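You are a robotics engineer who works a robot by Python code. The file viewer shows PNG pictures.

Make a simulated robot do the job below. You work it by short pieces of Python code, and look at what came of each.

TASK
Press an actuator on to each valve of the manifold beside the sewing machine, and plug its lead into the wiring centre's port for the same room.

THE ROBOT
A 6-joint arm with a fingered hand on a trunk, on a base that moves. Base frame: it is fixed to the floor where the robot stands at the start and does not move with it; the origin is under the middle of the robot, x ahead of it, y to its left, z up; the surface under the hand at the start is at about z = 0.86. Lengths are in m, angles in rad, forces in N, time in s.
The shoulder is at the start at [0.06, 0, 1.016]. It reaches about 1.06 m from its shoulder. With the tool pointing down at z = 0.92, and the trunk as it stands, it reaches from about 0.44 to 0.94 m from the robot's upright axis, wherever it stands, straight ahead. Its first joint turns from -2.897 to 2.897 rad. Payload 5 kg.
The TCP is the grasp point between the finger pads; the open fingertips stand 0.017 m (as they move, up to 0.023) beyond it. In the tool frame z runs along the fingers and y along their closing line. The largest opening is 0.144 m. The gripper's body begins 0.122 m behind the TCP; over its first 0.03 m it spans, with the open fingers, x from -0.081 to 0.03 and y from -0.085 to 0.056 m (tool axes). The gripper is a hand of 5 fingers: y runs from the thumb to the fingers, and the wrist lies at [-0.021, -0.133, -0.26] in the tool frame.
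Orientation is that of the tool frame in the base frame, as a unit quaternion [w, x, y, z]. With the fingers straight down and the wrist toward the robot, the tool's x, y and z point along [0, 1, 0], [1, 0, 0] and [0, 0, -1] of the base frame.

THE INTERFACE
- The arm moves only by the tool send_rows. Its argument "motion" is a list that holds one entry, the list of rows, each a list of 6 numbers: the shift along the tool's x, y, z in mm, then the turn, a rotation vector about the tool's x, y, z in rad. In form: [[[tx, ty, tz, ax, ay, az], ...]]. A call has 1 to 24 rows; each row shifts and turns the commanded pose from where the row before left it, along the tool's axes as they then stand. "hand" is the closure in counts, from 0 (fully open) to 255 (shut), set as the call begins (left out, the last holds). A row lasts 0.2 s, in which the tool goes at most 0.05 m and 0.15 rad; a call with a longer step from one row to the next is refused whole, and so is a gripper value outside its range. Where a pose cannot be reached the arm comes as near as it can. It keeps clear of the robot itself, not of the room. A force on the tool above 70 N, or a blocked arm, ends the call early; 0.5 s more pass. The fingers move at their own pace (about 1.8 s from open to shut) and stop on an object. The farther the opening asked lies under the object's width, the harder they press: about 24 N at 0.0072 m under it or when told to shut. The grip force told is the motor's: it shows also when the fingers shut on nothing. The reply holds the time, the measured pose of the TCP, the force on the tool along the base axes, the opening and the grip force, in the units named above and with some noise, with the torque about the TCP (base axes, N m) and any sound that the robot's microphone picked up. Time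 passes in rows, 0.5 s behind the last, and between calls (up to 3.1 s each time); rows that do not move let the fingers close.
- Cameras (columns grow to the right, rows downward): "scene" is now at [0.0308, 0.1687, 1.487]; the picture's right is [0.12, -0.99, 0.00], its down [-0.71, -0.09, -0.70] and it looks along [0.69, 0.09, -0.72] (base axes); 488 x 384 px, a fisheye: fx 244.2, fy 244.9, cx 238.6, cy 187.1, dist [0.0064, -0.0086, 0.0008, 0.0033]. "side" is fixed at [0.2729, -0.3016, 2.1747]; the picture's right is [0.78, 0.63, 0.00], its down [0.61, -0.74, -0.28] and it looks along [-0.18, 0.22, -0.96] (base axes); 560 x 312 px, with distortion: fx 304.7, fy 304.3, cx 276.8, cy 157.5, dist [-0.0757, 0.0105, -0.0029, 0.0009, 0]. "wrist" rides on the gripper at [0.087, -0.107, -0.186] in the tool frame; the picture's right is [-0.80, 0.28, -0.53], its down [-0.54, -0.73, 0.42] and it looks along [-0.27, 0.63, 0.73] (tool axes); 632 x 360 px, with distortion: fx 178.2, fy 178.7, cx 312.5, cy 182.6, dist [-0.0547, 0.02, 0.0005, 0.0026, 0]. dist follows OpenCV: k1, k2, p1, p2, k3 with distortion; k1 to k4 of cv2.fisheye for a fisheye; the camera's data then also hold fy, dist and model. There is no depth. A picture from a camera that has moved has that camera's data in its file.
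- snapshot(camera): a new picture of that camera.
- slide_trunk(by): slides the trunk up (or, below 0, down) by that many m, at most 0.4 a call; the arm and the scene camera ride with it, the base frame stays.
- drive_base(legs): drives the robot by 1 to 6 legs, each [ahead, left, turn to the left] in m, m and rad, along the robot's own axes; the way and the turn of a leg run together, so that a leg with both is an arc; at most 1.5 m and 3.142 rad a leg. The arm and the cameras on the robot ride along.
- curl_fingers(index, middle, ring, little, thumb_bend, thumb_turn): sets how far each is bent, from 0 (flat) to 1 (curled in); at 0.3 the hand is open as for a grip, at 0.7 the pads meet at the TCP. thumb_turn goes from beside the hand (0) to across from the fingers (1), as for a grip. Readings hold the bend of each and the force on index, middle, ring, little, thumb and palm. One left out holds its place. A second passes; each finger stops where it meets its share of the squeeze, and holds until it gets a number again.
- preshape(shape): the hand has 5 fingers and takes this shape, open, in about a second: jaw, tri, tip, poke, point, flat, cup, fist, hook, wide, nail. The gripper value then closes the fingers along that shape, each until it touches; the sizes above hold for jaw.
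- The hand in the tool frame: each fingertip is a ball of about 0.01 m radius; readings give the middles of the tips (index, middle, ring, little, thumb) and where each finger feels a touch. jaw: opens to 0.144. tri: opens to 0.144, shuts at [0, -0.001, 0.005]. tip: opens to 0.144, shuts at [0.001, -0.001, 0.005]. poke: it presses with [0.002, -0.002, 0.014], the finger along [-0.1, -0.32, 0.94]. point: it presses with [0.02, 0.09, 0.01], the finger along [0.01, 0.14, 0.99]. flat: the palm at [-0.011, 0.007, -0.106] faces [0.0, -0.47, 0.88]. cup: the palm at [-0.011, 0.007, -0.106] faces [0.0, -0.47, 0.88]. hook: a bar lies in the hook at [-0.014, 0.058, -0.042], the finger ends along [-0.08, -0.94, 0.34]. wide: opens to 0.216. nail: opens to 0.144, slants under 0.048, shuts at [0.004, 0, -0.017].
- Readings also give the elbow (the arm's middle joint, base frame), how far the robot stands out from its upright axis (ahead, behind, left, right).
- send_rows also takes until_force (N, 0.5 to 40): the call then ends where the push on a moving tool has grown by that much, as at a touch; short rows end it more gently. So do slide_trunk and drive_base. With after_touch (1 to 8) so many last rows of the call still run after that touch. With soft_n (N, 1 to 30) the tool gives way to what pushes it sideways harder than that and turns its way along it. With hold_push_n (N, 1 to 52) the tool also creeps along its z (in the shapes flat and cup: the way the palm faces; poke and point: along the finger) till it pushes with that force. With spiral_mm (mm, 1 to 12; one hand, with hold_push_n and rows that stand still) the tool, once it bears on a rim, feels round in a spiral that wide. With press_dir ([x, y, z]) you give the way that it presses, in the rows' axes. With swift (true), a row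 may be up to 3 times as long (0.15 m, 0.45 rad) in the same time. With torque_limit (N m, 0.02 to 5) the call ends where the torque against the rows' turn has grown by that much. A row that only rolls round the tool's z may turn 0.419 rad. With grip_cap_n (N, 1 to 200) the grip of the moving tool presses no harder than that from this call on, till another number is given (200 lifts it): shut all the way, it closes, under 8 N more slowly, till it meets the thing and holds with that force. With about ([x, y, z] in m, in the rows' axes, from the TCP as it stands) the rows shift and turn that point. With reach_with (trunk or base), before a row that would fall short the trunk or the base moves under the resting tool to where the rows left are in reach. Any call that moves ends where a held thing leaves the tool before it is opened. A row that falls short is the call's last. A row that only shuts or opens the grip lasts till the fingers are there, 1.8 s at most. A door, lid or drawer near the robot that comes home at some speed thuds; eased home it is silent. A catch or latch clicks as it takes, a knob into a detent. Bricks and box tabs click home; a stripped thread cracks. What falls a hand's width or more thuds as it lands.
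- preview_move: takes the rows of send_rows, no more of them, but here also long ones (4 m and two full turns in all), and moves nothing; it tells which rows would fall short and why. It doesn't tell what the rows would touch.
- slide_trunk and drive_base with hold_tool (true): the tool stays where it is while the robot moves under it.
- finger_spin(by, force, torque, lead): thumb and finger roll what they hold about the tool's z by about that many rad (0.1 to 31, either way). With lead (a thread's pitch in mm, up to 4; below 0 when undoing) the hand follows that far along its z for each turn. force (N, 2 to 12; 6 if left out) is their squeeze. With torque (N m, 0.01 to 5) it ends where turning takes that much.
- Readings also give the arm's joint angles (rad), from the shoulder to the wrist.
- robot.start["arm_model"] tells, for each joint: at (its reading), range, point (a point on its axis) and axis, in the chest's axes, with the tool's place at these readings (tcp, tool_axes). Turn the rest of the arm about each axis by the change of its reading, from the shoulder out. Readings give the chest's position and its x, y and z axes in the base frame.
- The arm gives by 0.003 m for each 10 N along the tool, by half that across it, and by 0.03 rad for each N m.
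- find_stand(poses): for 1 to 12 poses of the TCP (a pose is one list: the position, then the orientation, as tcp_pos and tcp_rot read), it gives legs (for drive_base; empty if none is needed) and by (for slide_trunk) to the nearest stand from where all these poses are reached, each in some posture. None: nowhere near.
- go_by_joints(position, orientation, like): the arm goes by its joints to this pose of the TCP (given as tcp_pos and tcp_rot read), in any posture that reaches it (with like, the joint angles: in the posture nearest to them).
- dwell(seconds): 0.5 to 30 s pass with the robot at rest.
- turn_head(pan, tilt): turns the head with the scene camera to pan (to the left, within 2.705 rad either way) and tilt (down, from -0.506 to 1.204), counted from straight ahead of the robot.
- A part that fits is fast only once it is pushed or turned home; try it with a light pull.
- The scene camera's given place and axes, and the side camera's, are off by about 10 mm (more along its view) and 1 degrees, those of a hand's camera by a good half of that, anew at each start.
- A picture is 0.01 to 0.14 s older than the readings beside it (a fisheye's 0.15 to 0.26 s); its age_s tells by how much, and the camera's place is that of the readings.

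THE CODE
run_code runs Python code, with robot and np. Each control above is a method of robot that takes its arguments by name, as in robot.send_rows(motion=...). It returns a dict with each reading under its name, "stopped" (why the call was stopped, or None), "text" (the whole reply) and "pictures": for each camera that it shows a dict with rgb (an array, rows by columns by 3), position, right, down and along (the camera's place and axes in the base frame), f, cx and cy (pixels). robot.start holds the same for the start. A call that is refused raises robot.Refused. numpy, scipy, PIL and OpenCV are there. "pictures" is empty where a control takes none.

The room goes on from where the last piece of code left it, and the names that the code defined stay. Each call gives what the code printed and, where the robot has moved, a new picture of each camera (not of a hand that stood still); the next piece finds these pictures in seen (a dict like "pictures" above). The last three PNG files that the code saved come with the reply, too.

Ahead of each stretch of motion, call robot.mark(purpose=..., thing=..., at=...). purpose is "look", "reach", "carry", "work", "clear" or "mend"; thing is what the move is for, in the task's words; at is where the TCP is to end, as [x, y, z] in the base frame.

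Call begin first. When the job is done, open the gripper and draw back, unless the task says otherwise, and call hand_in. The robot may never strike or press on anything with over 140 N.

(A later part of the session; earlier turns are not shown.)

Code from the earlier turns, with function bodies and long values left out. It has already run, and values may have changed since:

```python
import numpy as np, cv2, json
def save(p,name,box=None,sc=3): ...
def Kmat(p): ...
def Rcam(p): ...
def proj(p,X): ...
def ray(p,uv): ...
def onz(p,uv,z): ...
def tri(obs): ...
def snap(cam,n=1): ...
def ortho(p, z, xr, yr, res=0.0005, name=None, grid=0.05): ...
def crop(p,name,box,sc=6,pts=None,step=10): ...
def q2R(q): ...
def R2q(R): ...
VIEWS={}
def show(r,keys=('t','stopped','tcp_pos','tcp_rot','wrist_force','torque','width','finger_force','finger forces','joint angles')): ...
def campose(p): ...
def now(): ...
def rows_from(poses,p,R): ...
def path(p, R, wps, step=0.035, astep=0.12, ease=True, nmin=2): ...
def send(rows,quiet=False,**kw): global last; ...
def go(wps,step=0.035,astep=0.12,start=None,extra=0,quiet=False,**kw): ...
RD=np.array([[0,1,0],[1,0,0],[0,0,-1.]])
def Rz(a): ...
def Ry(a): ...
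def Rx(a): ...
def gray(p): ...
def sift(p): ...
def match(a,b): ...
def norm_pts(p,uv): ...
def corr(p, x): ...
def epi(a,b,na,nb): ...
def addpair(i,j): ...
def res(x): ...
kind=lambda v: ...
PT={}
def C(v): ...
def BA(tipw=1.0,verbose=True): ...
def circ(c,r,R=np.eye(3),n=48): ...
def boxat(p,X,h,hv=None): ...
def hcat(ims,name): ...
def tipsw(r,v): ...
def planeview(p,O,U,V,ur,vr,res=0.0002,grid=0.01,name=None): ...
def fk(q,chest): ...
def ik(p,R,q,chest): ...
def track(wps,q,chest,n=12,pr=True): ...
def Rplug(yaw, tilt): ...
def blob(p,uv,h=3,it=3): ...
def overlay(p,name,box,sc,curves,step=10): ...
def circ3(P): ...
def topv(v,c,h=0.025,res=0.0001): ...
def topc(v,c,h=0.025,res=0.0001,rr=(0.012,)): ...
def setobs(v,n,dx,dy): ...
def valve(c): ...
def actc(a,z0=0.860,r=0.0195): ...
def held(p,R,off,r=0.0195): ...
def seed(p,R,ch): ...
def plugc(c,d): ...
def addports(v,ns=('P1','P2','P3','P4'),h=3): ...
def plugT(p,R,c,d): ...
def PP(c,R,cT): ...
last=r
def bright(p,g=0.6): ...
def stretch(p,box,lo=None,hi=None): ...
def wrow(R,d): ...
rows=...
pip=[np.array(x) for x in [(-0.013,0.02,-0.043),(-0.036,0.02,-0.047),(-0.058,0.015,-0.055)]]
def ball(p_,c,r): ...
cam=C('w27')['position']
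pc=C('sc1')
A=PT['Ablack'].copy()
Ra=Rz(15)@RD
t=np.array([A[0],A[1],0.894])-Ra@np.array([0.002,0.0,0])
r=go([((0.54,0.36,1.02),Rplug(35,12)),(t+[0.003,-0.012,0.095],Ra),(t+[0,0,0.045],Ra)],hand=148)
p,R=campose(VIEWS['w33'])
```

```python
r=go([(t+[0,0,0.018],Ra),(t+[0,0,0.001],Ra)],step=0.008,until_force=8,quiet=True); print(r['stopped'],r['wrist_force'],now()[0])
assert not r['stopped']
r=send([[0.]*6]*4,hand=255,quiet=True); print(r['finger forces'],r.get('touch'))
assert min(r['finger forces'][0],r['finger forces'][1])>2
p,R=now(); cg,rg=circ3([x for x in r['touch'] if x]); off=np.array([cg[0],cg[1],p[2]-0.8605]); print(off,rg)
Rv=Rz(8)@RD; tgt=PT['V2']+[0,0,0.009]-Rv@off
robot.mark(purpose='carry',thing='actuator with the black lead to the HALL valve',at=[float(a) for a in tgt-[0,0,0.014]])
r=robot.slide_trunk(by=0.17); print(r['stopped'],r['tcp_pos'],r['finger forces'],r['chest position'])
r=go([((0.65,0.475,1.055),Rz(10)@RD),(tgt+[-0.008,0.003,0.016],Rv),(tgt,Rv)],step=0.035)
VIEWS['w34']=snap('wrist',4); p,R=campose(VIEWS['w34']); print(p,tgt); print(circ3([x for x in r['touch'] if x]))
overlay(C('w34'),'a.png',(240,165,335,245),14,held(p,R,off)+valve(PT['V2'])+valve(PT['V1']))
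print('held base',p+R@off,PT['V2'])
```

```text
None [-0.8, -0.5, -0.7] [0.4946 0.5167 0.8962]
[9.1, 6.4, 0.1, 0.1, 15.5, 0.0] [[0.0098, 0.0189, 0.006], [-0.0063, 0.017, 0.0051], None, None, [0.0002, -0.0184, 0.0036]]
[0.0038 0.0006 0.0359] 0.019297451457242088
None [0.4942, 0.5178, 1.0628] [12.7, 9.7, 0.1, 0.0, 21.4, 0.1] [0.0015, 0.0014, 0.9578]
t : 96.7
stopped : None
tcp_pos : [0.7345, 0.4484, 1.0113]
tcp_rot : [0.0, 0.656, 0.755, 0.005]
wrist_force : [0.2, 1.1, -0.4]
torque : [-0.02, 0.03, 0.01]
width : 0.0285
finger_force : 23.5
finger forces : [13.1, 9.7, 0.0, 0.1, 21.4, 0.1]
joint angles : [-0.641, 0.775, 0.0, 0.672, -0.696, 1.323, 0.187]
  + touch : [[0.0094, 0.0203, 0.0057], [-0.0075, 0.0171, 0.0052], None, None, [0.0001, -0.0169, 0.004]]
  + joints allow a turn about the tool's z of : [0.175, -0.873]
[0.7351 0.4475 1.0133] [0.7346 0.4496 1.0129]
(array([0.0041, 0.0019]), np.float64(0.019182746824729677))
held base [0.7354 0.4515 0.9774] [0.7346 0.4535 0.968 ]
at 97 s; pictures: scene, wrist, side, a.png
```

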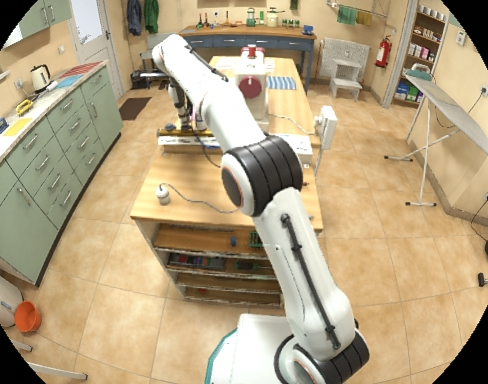

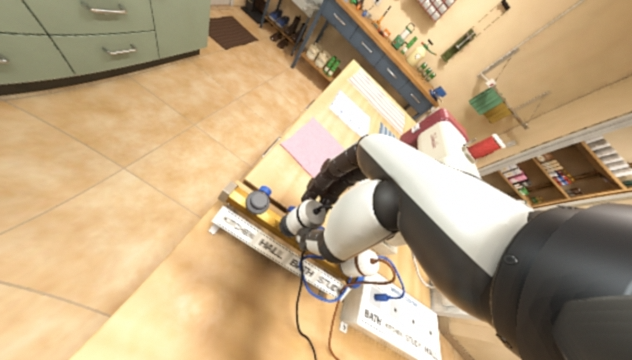

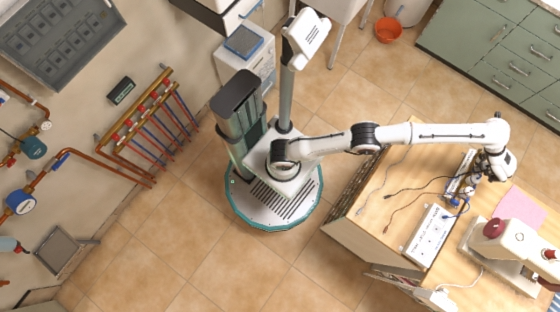

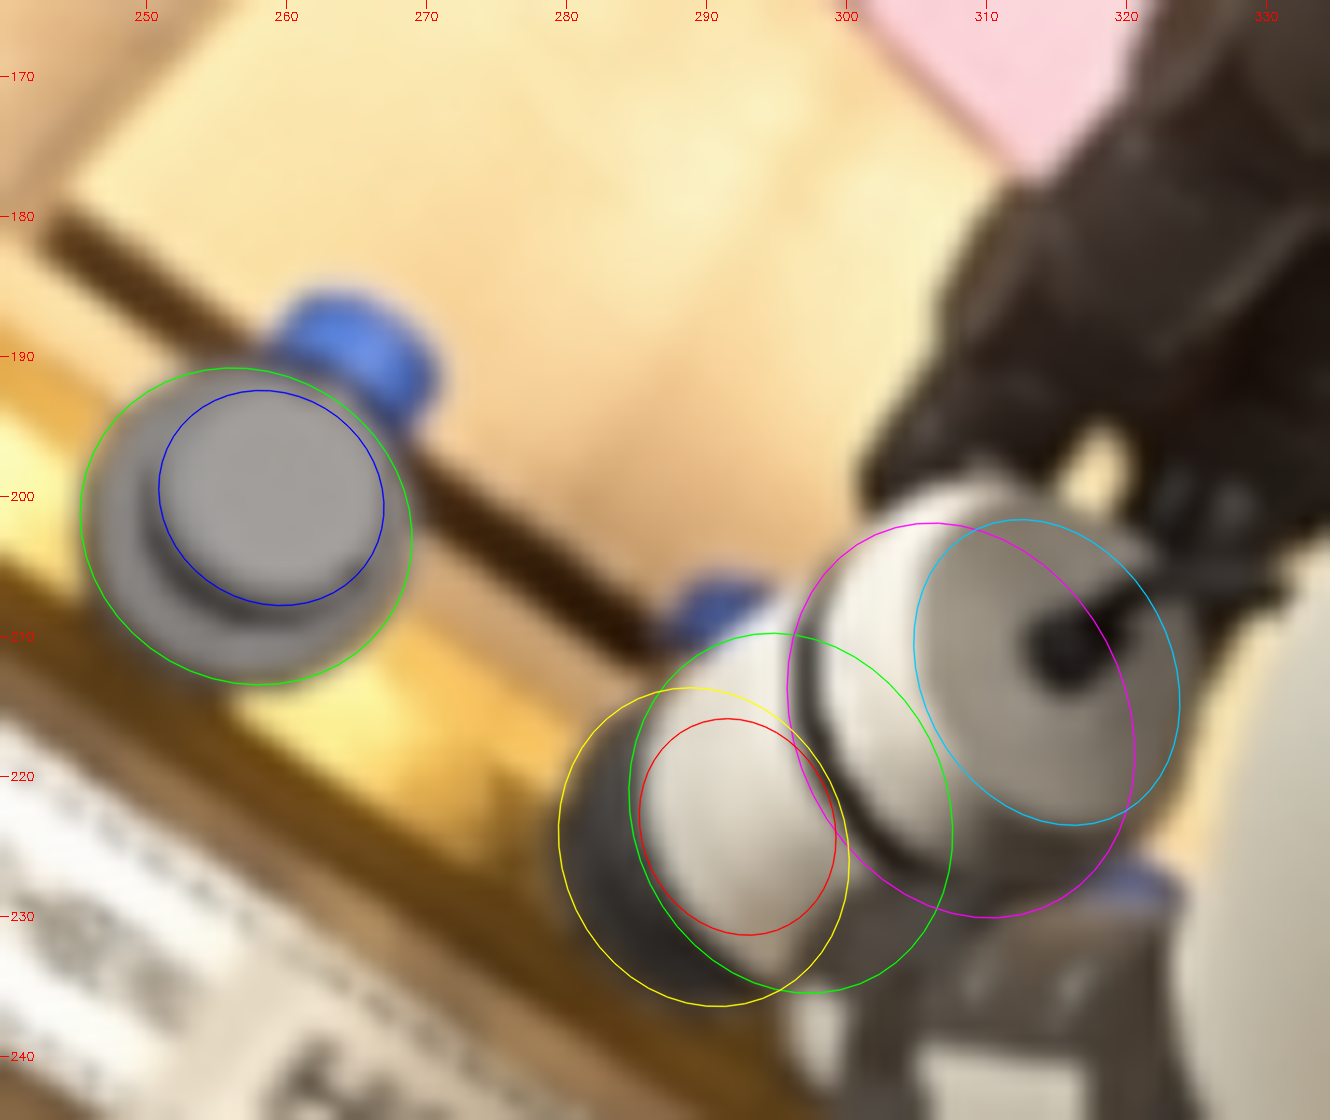

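```python
def press_act(d,name):
    p,R=now()
    robot.mark(purpose='work',thing='press the actuator on to the %s valve'%name,at=[float(a) for a in p+d+[0,0,-0.016]])
    r=go([(p+d+[0,0,-0.004],R),(p+d+[0,0,-0.028],R)],step=0.004,until_force=14)
    print(now()[0])
    if 'snap' in str(r.get('heard')):
        r=send([[0,0,-2,0,0,0],[0,0,-2,0,0,0],[0.]*6,[0.]*6],quiet=True); print('pull',r['mean force'],r['tcp_pos'],r.get('heard'))
    return r
off=np.array([0.004,0.0014,0.034])
r=press_act(np.array([-0.0017,0.0018,0]),'HALL')
VIEWS['w35']=snap('wrist',4); p,R=campose(VIEWS['w35']); print('held base',p+R@off)
overlay(C('w35'),'a.png',(240,165,335,245),12,held(p,R,off)+valve(PT['V2'])+valve(PT['V1']))
s_=snap('side',8); ortho(C(s_),0.865,(0.40,0.82),(-0.04,0.58),0.0005,'b.png',0.02)
```

```text
t : 99.2
stopped : stopped in row 9: the force on the tool changed by as much as was asked; the commanded pose now lies on the row's line, as far along as the tool got
tcp_pos : [0.7349, 0.4512, 0.9952]
tcp_rot : [0.0, 0.656, 0.755, 0.005]
wrist_force : [-1.1, -0.5, 3.5]
torque : [-0.02, 0.0, 0.01]
width : 0.0288
finger_force : 23.4
finger forces : [15.1, 10.4, 0.0, 0.0, 23.4, 0.0]
joint angles : [-0.644, 0.756, 0.0, 0.747, -0.686, 1.26, 0.234]
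  + touch : [[0.0105, 0.0203, 0.0044], [-0.0068, 0.0172, 0.0047], None, None, [-0.0002, -0.0176, 0.0036]]
  + joints allow a turn about the tool's z of : [0.349, -0.873]
  + heard : snap
  + stopped in row 9 : the force on the tool changed by as much as was asked; the commanded pose now lies on the row's line, as far along as the tool got
[0.7338 0.451  0.9946]
pull [-1.57, -0.99, -4.09] [0.735, 0.4513, 0.9956] None
held base [0.7349 0.4554 0.9609]
at 100 s; pictures: scene, wrist, side, a.png, b.png
```

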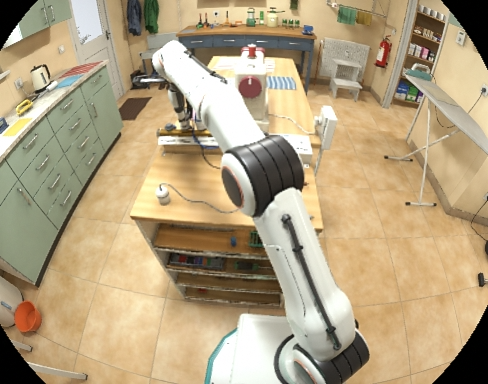

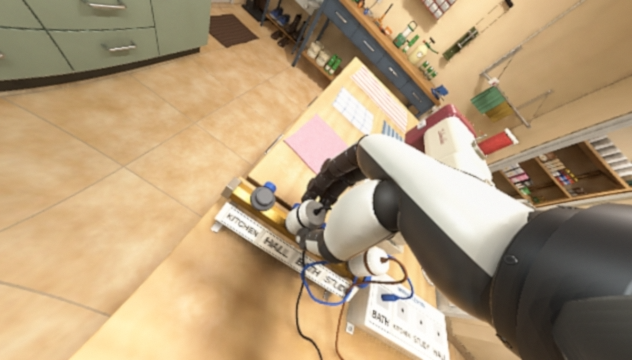

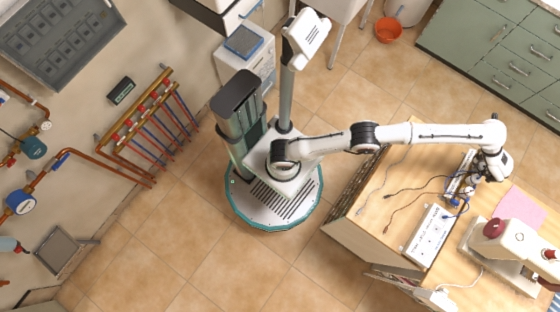

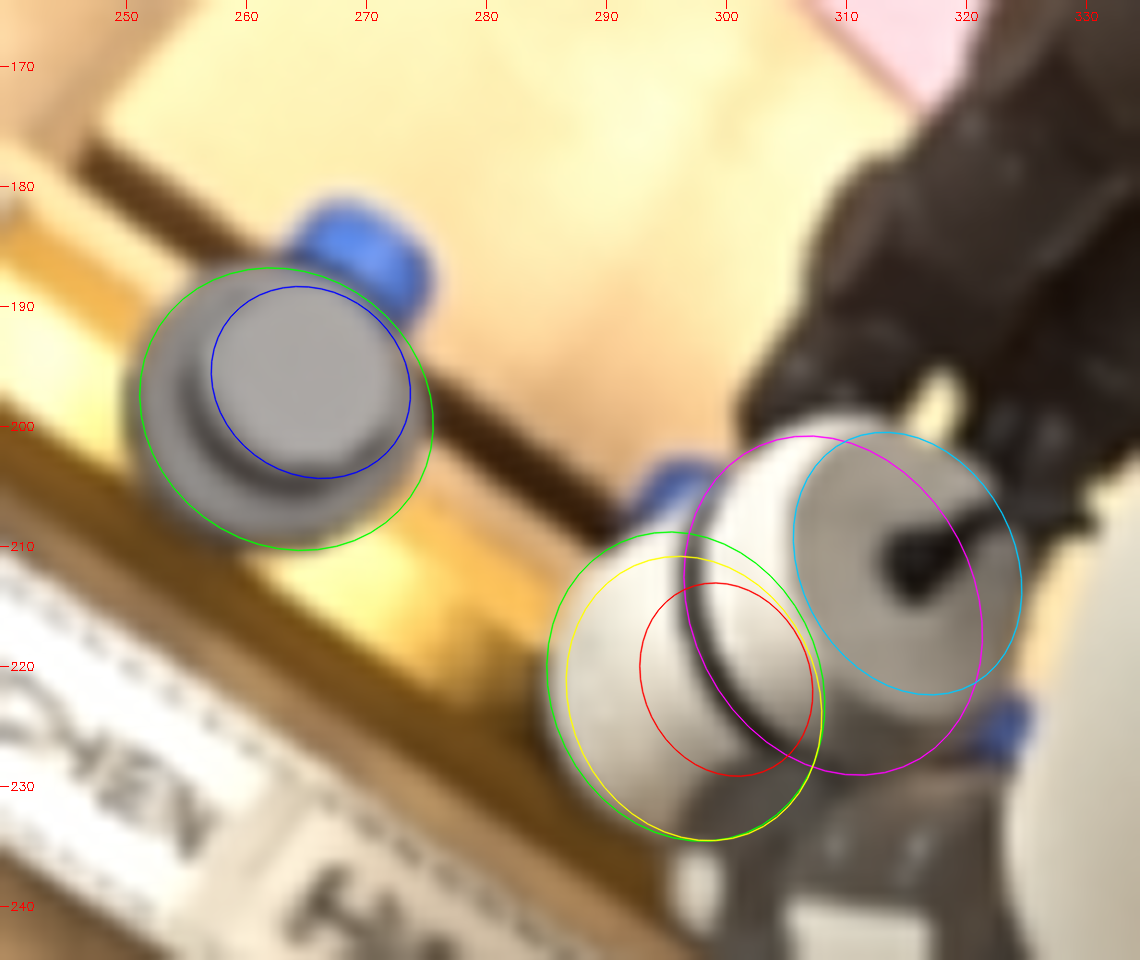

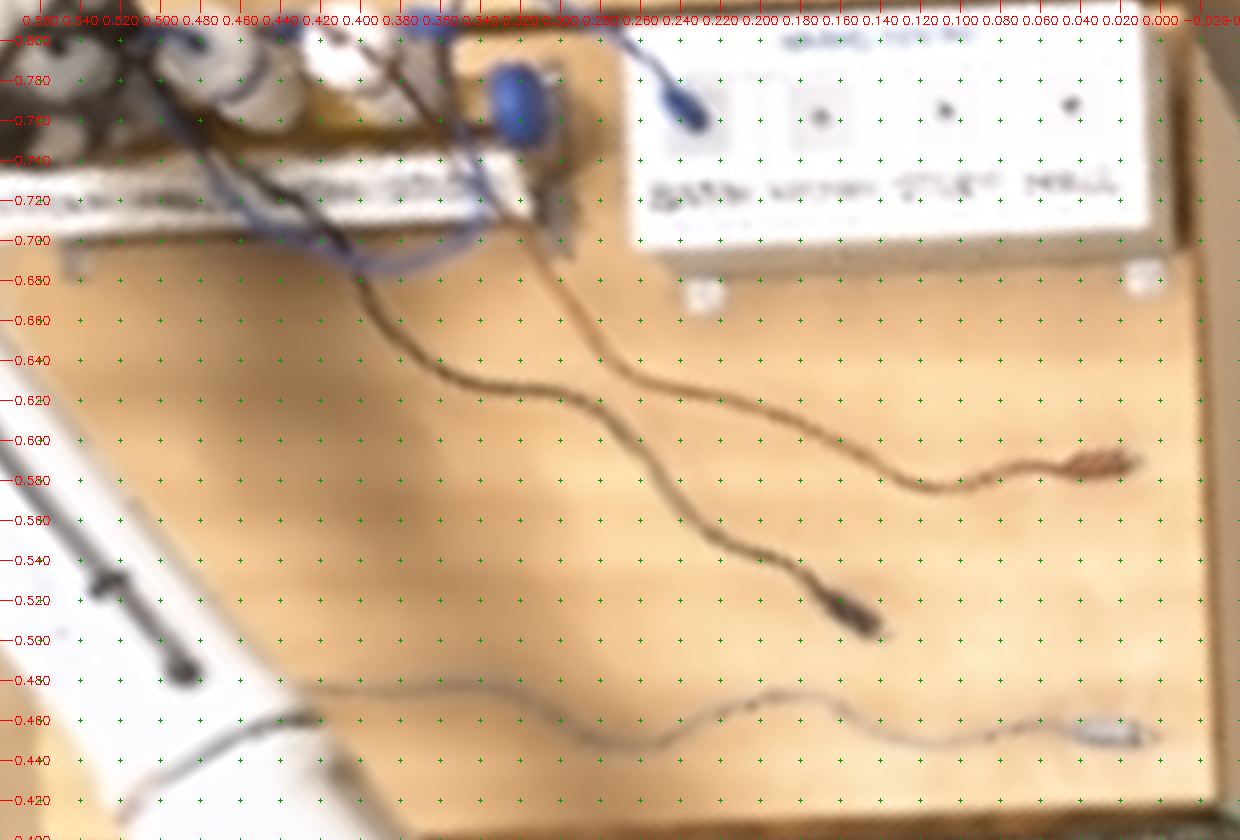

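```python
robot.mark(purpose='clear',thing='actuator on the HALL valve',at=[0.725,0.455,1.07])
p,R=now()
rows=[[0,0,2.5,0,0,0],[0.]*6]+path(p,R,[(p+[0,0,0.03],R),(p+[-0.012,0.004,0.075],R)],0.03)
r=send(rows,hand=146,quiet=True); print(r['stopped'],r['wrist_force'],r.get('heard'),r['tcp_pos'],r['joint angles'])
A=PT['Agrey'].copy(); Ra=Rz(20)@RD; t=np.array([A[0],A[1],0.895])-Ra@np.array([0.002,0.0,0])
robot.mark(purpose='reach',thing='actuator with the grey lead',at=[float(a) for a in t])
r=go([((0.60,0.47,1.06),Rz(14)@RD),(t+[0.012,0.002,0.10],Ra),(t+[0,0,0.045],Ra)])
VIEWS['w36']=snap('wrist',4); p,R=campose(VIEWS['w36']); print(p,t)
overlay(C('w36'),'a.png',(250,170,360,280),8,actc(A,0.8615)+tipsw(r,VIEWS['w36']))
```

```text
None [-0.3, 0.6, 0.1] None [0.7231, 0.4553, 1.0701] [-0.661, 1.018, 0.0, 0.087, -0.843, 1.745, -0.068]
t : 105.3
stopped : None
tcp_pos : [0.4667, 0.4568, 0.9413]
tcp_rot : [0.001, 0.572, 0.82, -0.004]
wrist_force : [-0.1, -0.2, -0.7]
torque : [0.0, 0.01, 0.01]
width : 0.061
finger_force : 0.0
finger forces : [0.0, 0.1, 0.1, 0.0, 0.0, 0.0]
joint angles : [-0.932, 0.133, 0.0, 1.777, -0.735, 0.866, 0.644]
  + joints allow a turn about the tool's z of : [1.745, -2.443]
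[0.465  0.4559 0.9416] [0.4674 0.4574 0.895 ]
at 105 s; pictures: scene, wrist, side, a.png
```

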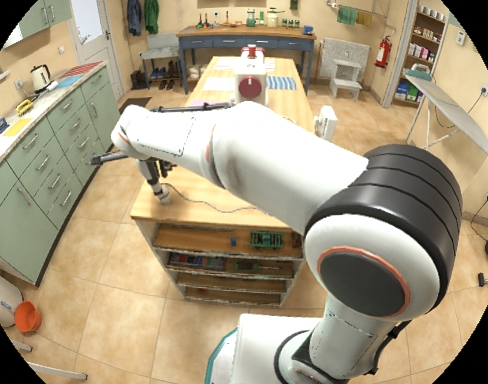

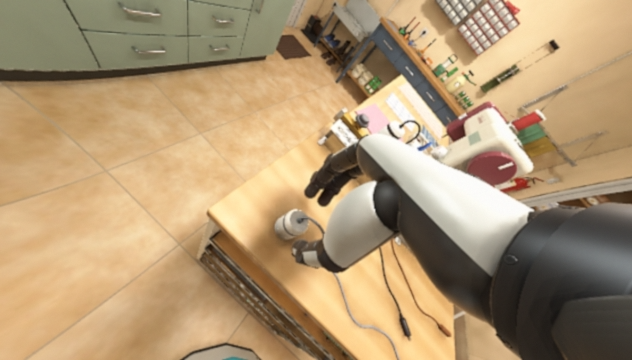

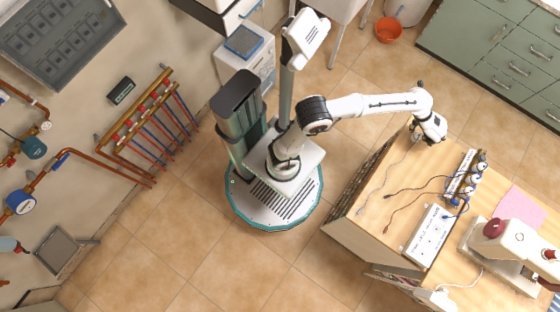

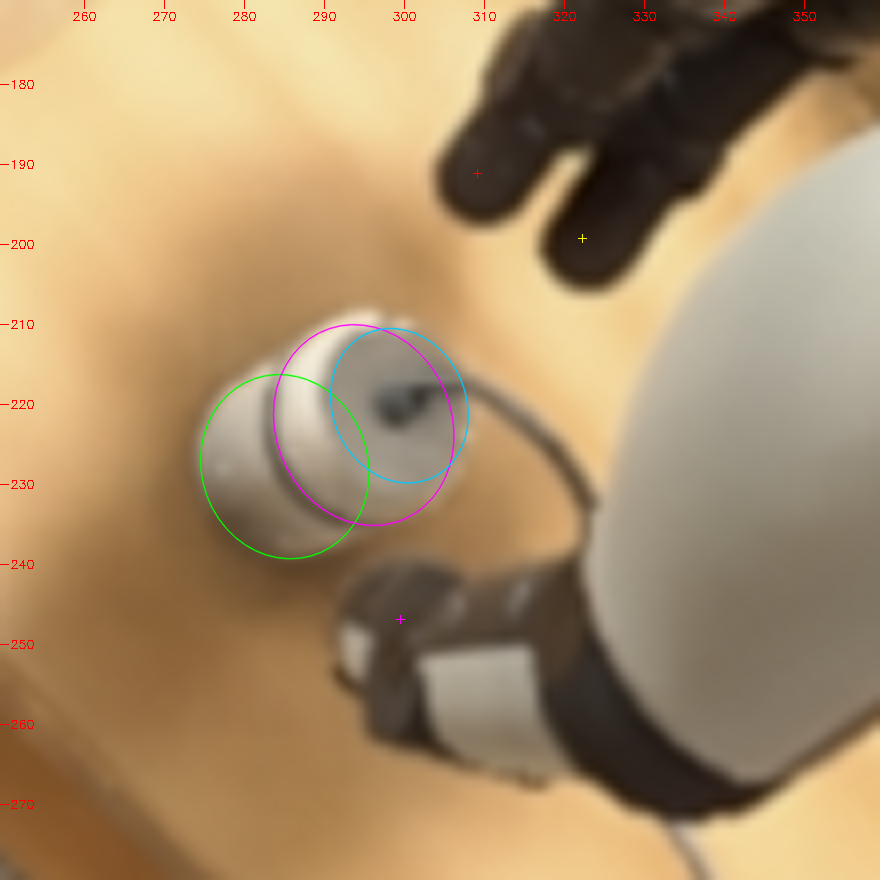

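```python
r=go([(t+[0,0,0.018],Ra),(t,Ra)],step=0.008,until_force=8,quiet=True); print(r['stopped'],r['wrist_force'],now()[0])
assert not r['stopped']
r=send([[0.]*6]*4,hand=255,quiet=True); print(r['finger forces'],r.get('touch'))
assert min(r['finger forces'][0],r['finger forces'][1])>2
p,R=now(); cg,rg=circ3([x for x in r['touch'] if x]); off=np.array([cg[0],cg[1],p[2]-0.8618]); print(off,rg)
Rv=Rz(10)@RD; tgt=PT['V1']+[0,0,0.009]-Rv@off
robot.mark(purpose='carry',thing='actuator with the grey lead to the KITCHEN valve',at=[float(a) for a in tgt-[0,0,0.014]])
r=robot.slide_trunk(by=0.13); print(r['stopped'],r['tcp_pos'],r['finger forces'],r['chest position'])
r=go([((0.53,0.545,1.035),Rz(18)@RD),((0.63,0.555,1.04),Rz(14)@RD),(tgt+[-0.008,0.003,0.014],Rv),(tgt,Rv)],step=0.035)
VIEWS['w37']=snap('wrist',4); p,R=campose(VIEWS['w37']); print(p,tgt); print(circ3([x for x in r['touch'] if x]))
overlay(C('w37'),'a.png',(250,180,335,245),15,held(p,R,off)+valve(PT['V1'])+[PT['Lnl'][None]])
print('held base',p+R@off,PT['V1'])
for n in ('P2','P3','P4'): g=proj(C('w37'),PT[n])[0]; print(g,blob(VIEWS['w37'],g,3))
```

```text
None [-0.7, 1.0, -0.4] [0.4671 0.4575 0.8955]
[9.5, 6.3, 0.1, 0.0, 16.3, 0.0] [[0.0101, 0.015, 0.0066], [-0.0087, 0.013, 0.005], None, None, [0.0012, -0.0221, 0.0043]]
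[ 0.0025 -0.0028  0.0336] 0.019351747208191314
None [0.4685, 0.4569, 1.0229] [13.6, 9.6, 0.0, 0.0, 22.8, 0.1] [-0.0001, 0.0007, 1.0865]
t : 114.9
stopped : None
tcp_pos : [0.7374, 0.5126, 1.0092]
tcp_rot : [-0.002, 0.643, 0.766, 0.0]
wrist_force : [0.4, -0.1, -0.8]
torque : [0.03, 0.01, 0.03]
width : 0.0267
finger_force : 24.1
finger forces : [13.5, 9.5, 0.0, 0.1, 22.3, 0.1]
joint angles : [-0.703, 0.932, 0.0, 0.724, -0.677, 1.107, 0.368]
  + touch : [[0.0107, 0.0152, 0.0059], [-0.0093, 0.013, 0.0056], None, None, [0.0024, -0.0218, 0.0039]]
  + joints allow a turn about the tool's z of : [0.349, -0.873]
[0.7355 0.5126 1.0083] [0.7354 0.5133 1.0105]
(array([ 0.0025, -0.0024]), np.float64(0.01940561623161205))
held base [0.7321 0.5147 0.9747] [0.7322 0.5152 0.9679]
[415.4013 330.2317] (415.19, 330.51)
[432.9294 342.5371] (432.84, 343.0)
[449.8644 354.7039] (449.79, 355.14)
at 115 s; pictures: scene, wrist, side, a.png
```

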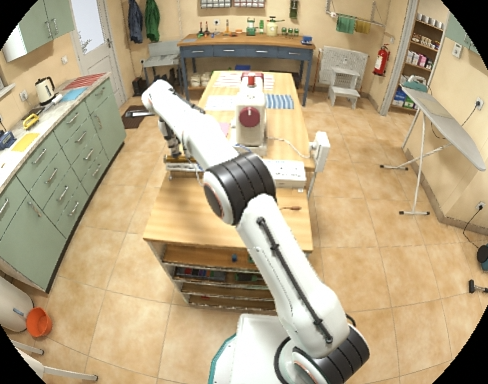

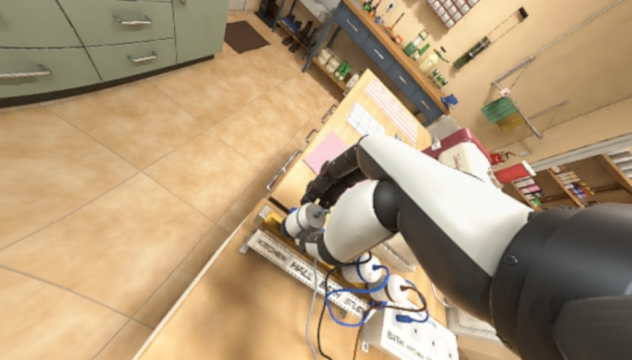

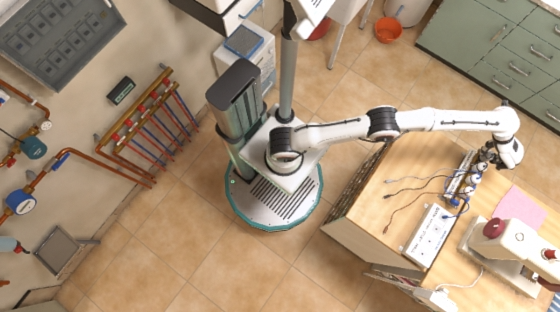

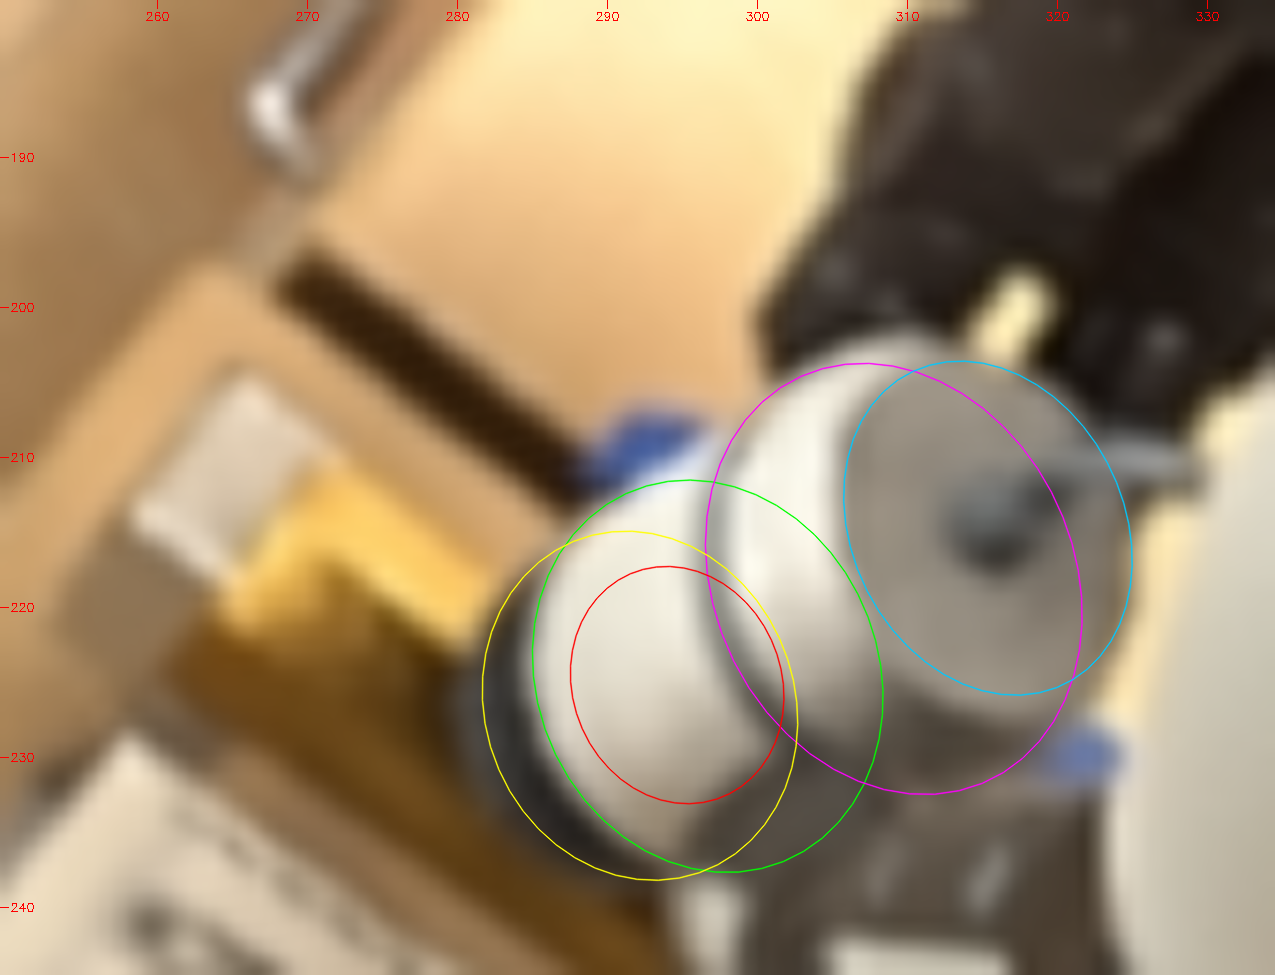

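```python
r=press_act(np.array([-0.0005,0.0014,0]),'KITCHEN')
VIEWS['w38']=snap('wrist',4); p,R=campose(VIEWS['w38']); print('held base',p+R@off)
overlay(C('w38'),'a.png',(250,180,335,245),12,held(p,R,off)+valve(PT['V1']))
VIEWS['sd38']=snap('side',10); ortho(C('sd38'),0.867,(0.40,0.82),(-0.04,0.58),0.0005,'b.png',0.02)
```

```text
t : 117.0
stopped : stopped in row 8: the force on the tool changed by as much as was asked; the commanded pose now lies on the row's line, as far along as the tool got
tcp_pos : [0.7354, 0.5142, 0.9941]
tcp_rot : [-0.002, 0.642, 0.766, 0.001]
wrist_force : [-4.3, -2.0, 2.4]
torque : [-0.06, 0.03, -0.02]
width : 0.0269
finger_force : 24.0
finger forces : [12.4, 7.4, 0.1, 0.0, 25.4, 0.0]
joint angles : [-0.705, 0.934, 0.0, 0.754, -0.674, 1.068, 0.396]
  + touch : [[0.0098, 0.0136, 0.0047], [-0.0092, 0.0122, 0.0047], None, None, [0.0003, -0.0234, 0.0036]]
  + joints allow a turn about the tool's z of : [0.349, -0.873]
  + heard : snap
  + stopped in row 8 : the force on the tool changed by as much as was asked; the commanded pose now lies on the row's line, as far along as the tool got
[0.7341 0.5153 0.9968]
pull [-2.11, 2.53, -2.57] [0.7353, 0.5139, 0.9944] None
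held base [0.7319 0.5167 0.9626]
at 118 s; pictures: scene, wrist, side, a.png, b.png
```

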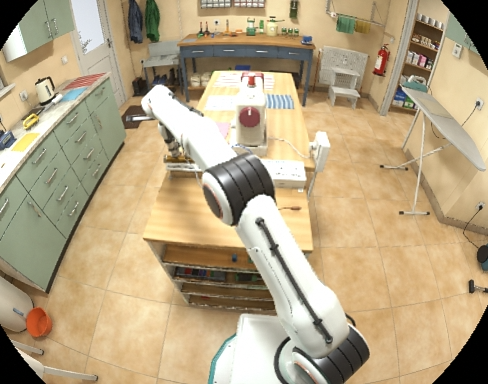

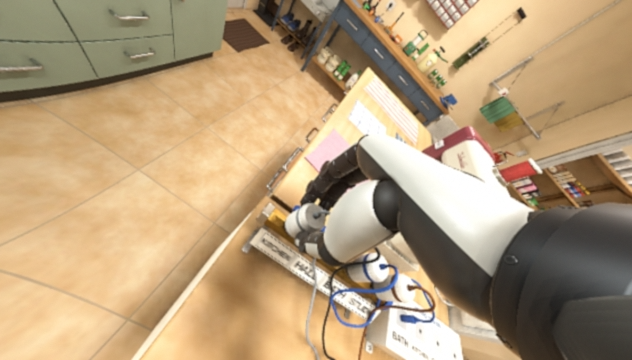

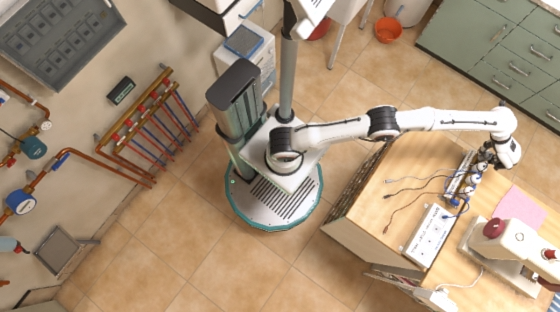

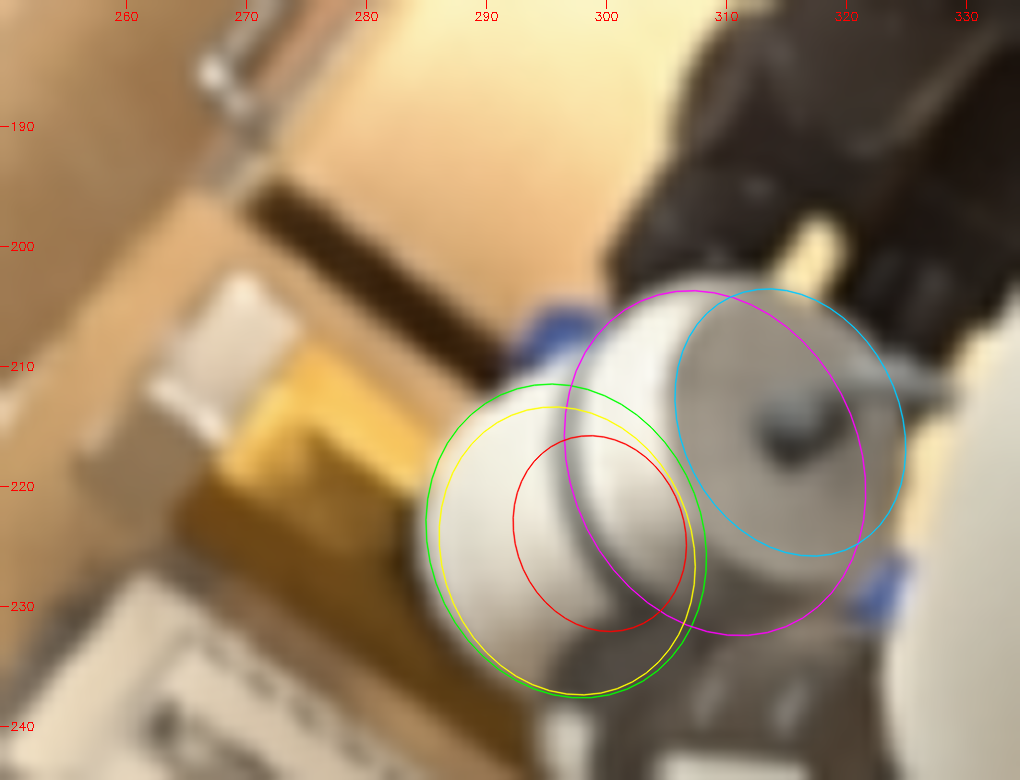

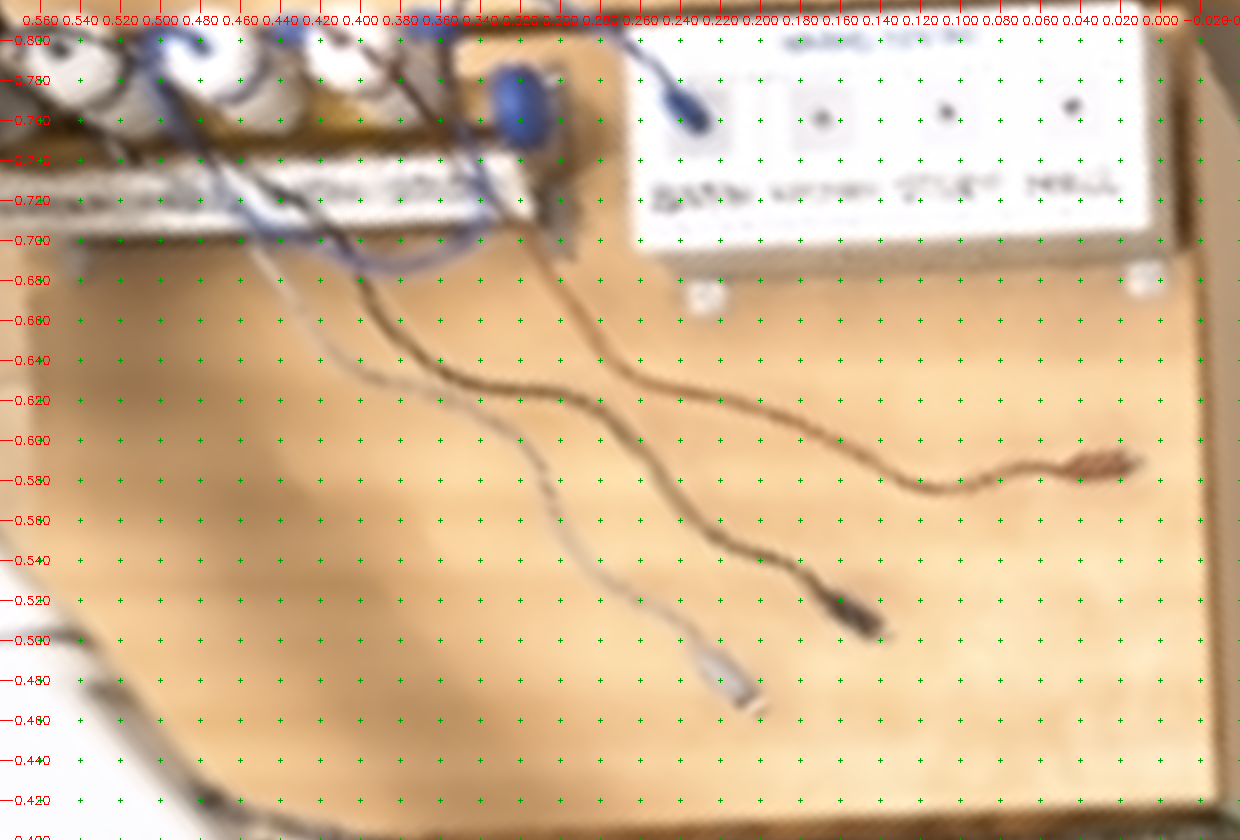

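```python
chest=np.array(last['chest position']); q=np.array(last['joint angles']); print(chest,q)
NAILC=np.array([0.004,0,-0.017])
PL={'grey':(0.480,0.216,-45),'black':(0.513,0.155,-35),'brown':(0.588,0.03,3)}
PORT={'grey':'P2','brown':'P3','black':'P4'}
for cz in (1.0865,0.95,0.85):
  ch=np.array([0,0,cz])
  for n,(x,y,yaw) in PL.items():
    q0=seed((0.6,0.3,1.0),RD,ch); P_=PT[PORT[n]]
    print('chest',cz,n)
    for yi in (-65,):
      track([PP((x,y,0.95),Rplug(yaw,50),NAILC),PP((x,y,0.875),Rplug(yaw,57),NAILC),PP((0.62,0.15,0.99),Rplug((yaw+yi)/2,10),NAILC),PP(P_+[0,0,0.05],Rplug(yi,-33),NAILC),PP(P_+[0,0,0.015],Rplug(yi,-33),NAILC)],q0,ch,n=20)
```

```text
[0.0023 0.0019 1.0875] [-0.709  0.941  0.     0.74  -0.689  1.089  0.394]
chest 1.0865 grey
[0.469  0.205  0.9421] [-0.77  0.72  1.46 -1.46  2.22  0.61] sv 0.090 min 0.088 err 0.0000 
[0.4684 0.2044 0.8691] [-0.77  0.93  1.36 -1.48  2.23  0.59] sv 0.083 min 0.083 err 0.0000 
[0.6144 0.146  0.974 ] [-0.5   0.44  1.62 -1.14  1.5   1.25] sv 0.106 min 0.085 err 0.0000 
[0.7477 0.1534 0.9494] [-0.4   0.45  1.81 -1.41  0.79  2.45] sv 0.078 min 0.078 err 0.0000 
[0.7477 0.1534 0.9144] [-0.4   0.51  1.83 -1.49  0.76  2.56] sv 0.075 min 0.075 err 0.0000 
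chest 1.0865 black
[0.5041 0.1422 0.9421] [-0.7   0.61  1.65 -1.46  1.93  0.68] sv 0.110 min 0.086 err 0.0000 
[0.5036 0.1415 0.8691] [-0.71  0.82  1.56 -1.48  1.95  0.7 ] sv 0.104 min 0.104 err 0.0000 
[0.6147 0.1456 0.974 ] [-0.5   0.41  1.66 -1.13  1.42  1.22] sv 0.109 min 0.104 err 0.0000 
[0.7534 0.0336 0.9494] [-0.18  0.38  1.92 -1.48  0.59  2.47] sv 0.059 min 0.059 err 0.0000 
[0.7534 0.0336 0.9144] [-0.18  0.45  1.93 -1.61  0.57  2.63] sv 0.056 min 0.056 err 0.0000 
chest 1.0865 brown
[0.5888 0.0144 0.9421] [-0.47  0.29  2.15 -1.75  1.1   0.9 ] sv 0.110 min 0.082 err 0.0000 
[0.5889 0.0136 0.8691] [-0.51  0.53  2.12 -1.93  1.23  1.05] sv 0.118 min 0.110 err 0.0000 
[0.6165 0.1441 0.974 ] [-0.48  0.3   1.82 -1.1   1.12  1.11] sv 0.110 min 0.110 err 0.0000 
[0.7506 0.0936 0.9494] [-0.29  0.41  1.88 -1.45  0.69  2.46] sv 0.069 min 0.069 err 0.0000 
[0.7506 0.0936 0.9144] [-0.29  0.47  1.89 -1.55  0.67  2.6 ] sv 0.066 min 0.066 err 0.0000 
chest 0.95 grey
[0.469  0.205  0.9421] [-0.77  0.56  1.36 -1.79  2.6   0.16] sv 0.063 min 0.063 err 0.0000 
[0.4684 0.2044 0.8691] [-0.77  0.72  1.35 -1.74  2.55  0.22] sv 0.067 min 0.063 err 0.0000 
[0.6144 0.146  0.974 ] [-0.5   0.34  1.41 -1.23  1.81  0.92] sv 0.094 min 0.069 err 0.0000 
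[0.7477 0.1534 0.9494] [-0.4   0.28  1.69 -1.18  0.96  2.02] sv 0.093 min 0.093 err 0.0000 
[0.7477 0.1534 0.9144] [-0.4   0.32  1.73 -1.23  0.91  2.12] sv 0.090 min 0.090 err 0.0000 
chest 0.95 black
[0.5041 0.1422 0.9421] [-0.7   0.44  1.54 -1.63  2.21  0.32] sv 0.098 min 0.098 err 0.0000 
[0.5036 0.1415 0.8691] [-0.71  0.6   1.55 -1.63  2.18  0.39] sv 0.099 min 0.099 err 0.0000 
[0.6147 0.1456 0.974 ] [-0.5   0.31  1.46 -1.2   1.72  0.9 ] sv 0.098 min 0.098 err 0.0000 
[0.7534 0.0336 0.9494] [-0.18  0.21  1.79 -1.09  0.75  1.92] sv 0.077 min 0.077 err 0.0000 
[0.7534 0.0336 0.9144] [-0.18  0.24  1.83 -1.17  0.69  2.04] sv 0.072 min 0.072 err 0.0000 
chest 0.95 brown
[0.5888 0.0144 0.9421] [-0.47  0.06  2.05 -1.56  1.2   0.47] sv 0.120 min 0.104 err 0.0000 
[0.5889 0.0136 0.8691] [-0.51  0.23  2.11 -1.76  1.26  0.69] sv 0.124 min 0.120 err 0.0000 
[0.6165 0.1441 0.974 ] [-0.48  0.19  1.62 -1.08  1.4   0.77] sv 0.108 min 0.108 err 0.0000 
[0.7506 0.0936 0.9494] [-0.29  0.24  1.75 -1.15  0.86  1.98] sv 0.086 min 0.086 err 0.0000 
[0.7506 0.0936 0.9144] [-0.29  0.27  1.79 -1.21  0.8   2.09] sv 0.081 min 0.081 err 0.0000 
chest 0.85 grey
[0.469  0.205  0.9421] [-0.77  0.51  1.2  -2.35  3.11 -0.49] sv 0.023 min 0.003 err 0.0362 LIMIT
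[0.4684 0.2044 0.8691] [-0.77  0.62  1.25 -2.41  3.2  -0.53] sv 0.008 min 0.000 err 0.0345 LIMIT
[0.6144 0.146  0.974 ] [-0.5   0.36  1.15 -3.1   4.2  -1.1 ] sv 0.082 min 0.026 err 0.0000 LIMIT
[0.7477 0.1534 0.9494] [-0.4   0.23  1.51 -3.62  5.14 -0.78] sv 0.100 min 0.084 err 0.0000 LIMIT
[0.7477 0.1534 0.9144] [-0.4   0.24  1.58 -3.68  5.21 -0.73] sv 0.100 min 0.100 err 0.0000 LIMIT
chest 0.85 black
[0.5041 0.1422 0.9421] [-0.7   0.38  1.38 -1.85  2.46 -0.03] sv 0.078 min 0.078 err 0.0000 
[0.5036 0.1415 0.8691] [-0.71  0.49  1.46 -1.82  2.4   0.09] sv 0.085 min 0.078 err 0.0000 
[0.6147 0.1456 0.974 ] [-0.5   0.32  1.21 -1.32  1.99  0.62] sv 0.080 min 0.080 err 0.0000 
[0.7534 0.0336 0.9494] [-0.18  0.15  1.61 -0.96  0.94  1.61] sv 0.092 min 0.082 err 0.0000 
[0.7534 0.0336 0.9144] [-0.18  0.16  1.68 -0.99  0.87  1.71] sv 0.088 min 0.088 err 0.0000 
chest 0.85 brown
[0.5888 0.0144 0.9421] [-0.47 -0.03  1.89 -1.47  1.32  0.18] sv 0.123 min 0.095 err 0.0000 
[0.5889 0.0136 0.8691] [-0.51  0.08  2.02 -1.66  1.33  0.39] sv 0.127 min 0.123 err 0.0000 
[0.6165 0.1441 0.974 ] [-0.48  0.18  1.38 -1.14  1.65  0.52] sv 0.095 min 0.095 err 0.0000 
[0.7506 0.0936 0.9494] [-0.29  0.18  1.57 -1.04  1.04  1.69] sv 0.096 min 0.096 err 0.0000 
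[0.7506 0.0936 0.9144] [-0.29  0.19  1.64 -1.07  0.97  1.78] sv 0.094 min 0.094 err 0.0000
at 118 s; pictures: none, as the robot has not moved
```

```python
x,y,yaw=PL['grey']
o=track([((0.72,0.515,1.07),Rv),PP((0.50,0.26,1.0),Rplug(-35,25),NAILC),PP((x,y,0.91),Rplug(yaw,57),NAILC),PP((x,y,0.875),Rplug(yaw,57),NAILC)],q,chest)
print(np.array(fk(o[-1][0],chest)[3]))
robot.mark(purpose='clear',thing='actuator on the KITCHEN valve',at=[0.715,0.515,1.07])
p,R=now()
rows=[[0,0,2,0,0,0],[0.]*6]+path(p,R,[(p+[0,0,0.03],R),(p+[-0.016,0.002,0.076],R)],0.03)
r=send(rows,hand=146,quiet=True); print(r['stopped'],r['wrist_force'],r.get('heard'),r['tcp_pos'],r['joint angles'])
robot.mark(purpose='reach',thing='plug of the grey lead',at=[float(a) for a in PP((x,y,0.875),Rplug(yaw,57),NAILC)[0]])
r=robot.preshape(shape='nail')
r=go([((0.62,0.42,1.06),Rplug(-10,8)),PP((0.495,0.24,0.99),Rplug(-36,28),NAILC)],hand=210,step=0.04,astep=0.13); print(r['fingertips'])
VIEWS['w39']=snap('wrist',6)
ortho(C('w39'),0.8675,(0.44,0.62),(0.0,0.28),0.0002,'a.png',0.01)
```

```text
[0.72  0.515 1.07 ] [-0.73  0.89  0.65 -0.71  1.24  0.3 ] sv 0.043 min 0.043 err 0.0000 
[0.4938 0.2511 0.9863] [-0.82  0.4   1.69 -1.23  1.72  1.  ] sv 0.112 min 0.057 err 0.0000 
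[0.4684 0.2044 0.9041] [-0.77  0.86  1.39 -1.52  2.29  0.53] sv 0.082 min 0.082 err 0.0000 
[0.4684 0.2044 0.8691] [-0.77  0.92  1.38 -1.47  2.22  0.6 ] sv 0.084 min 0.083 err 0.0000 
[[0.0621 0.001  0.9161]
 [0.0621 0.0008 1.0878]
 [0.2811 0.2128 1.2714]
 [0.3703 0.2993 1.2136]
 [0.5202 0.4447 1.0287]
 [0.5169 0.3818 0.9982]]
None [0.5, 0.4, -0.2] None [0.7208, 0.514, 1.0731] [-0.724, 0.901, 0.0, 0.621, -0.723, 1.274, 0.284]
t : 124.4
stopped : None
tcp_pos : [0.4881, 0.2312, 0.9769]
tcp_rot : [0.108, 0.864, 0.442, -0.216]
wrist_force : [0.4, -0.2, -0.5]
torque : [-0.01, 0.03, 0.01]
width : 0.0259
finger_force : 0.1
finger forces : [0.0, 0.0, 0.1, 0.1, 0.0, 0.1]
joint angles : [-0.798, 0.401, 0.0, 1.716, -1.244, 1.735, 0.972]
  + joints allow a turn about the tool's z of : [1.047, -3.142]
[[0.0034, 0.0236, -0.0156], [-0.0129, -0.0067, -0.0675], [-0.0347, -0.0101, -0.0778], [-0.0519, -0.0125, -0.0879], [0.0029, -0.024, -0.0174]]
at 124 s; pictures: scene, wrist, side, a.png
```

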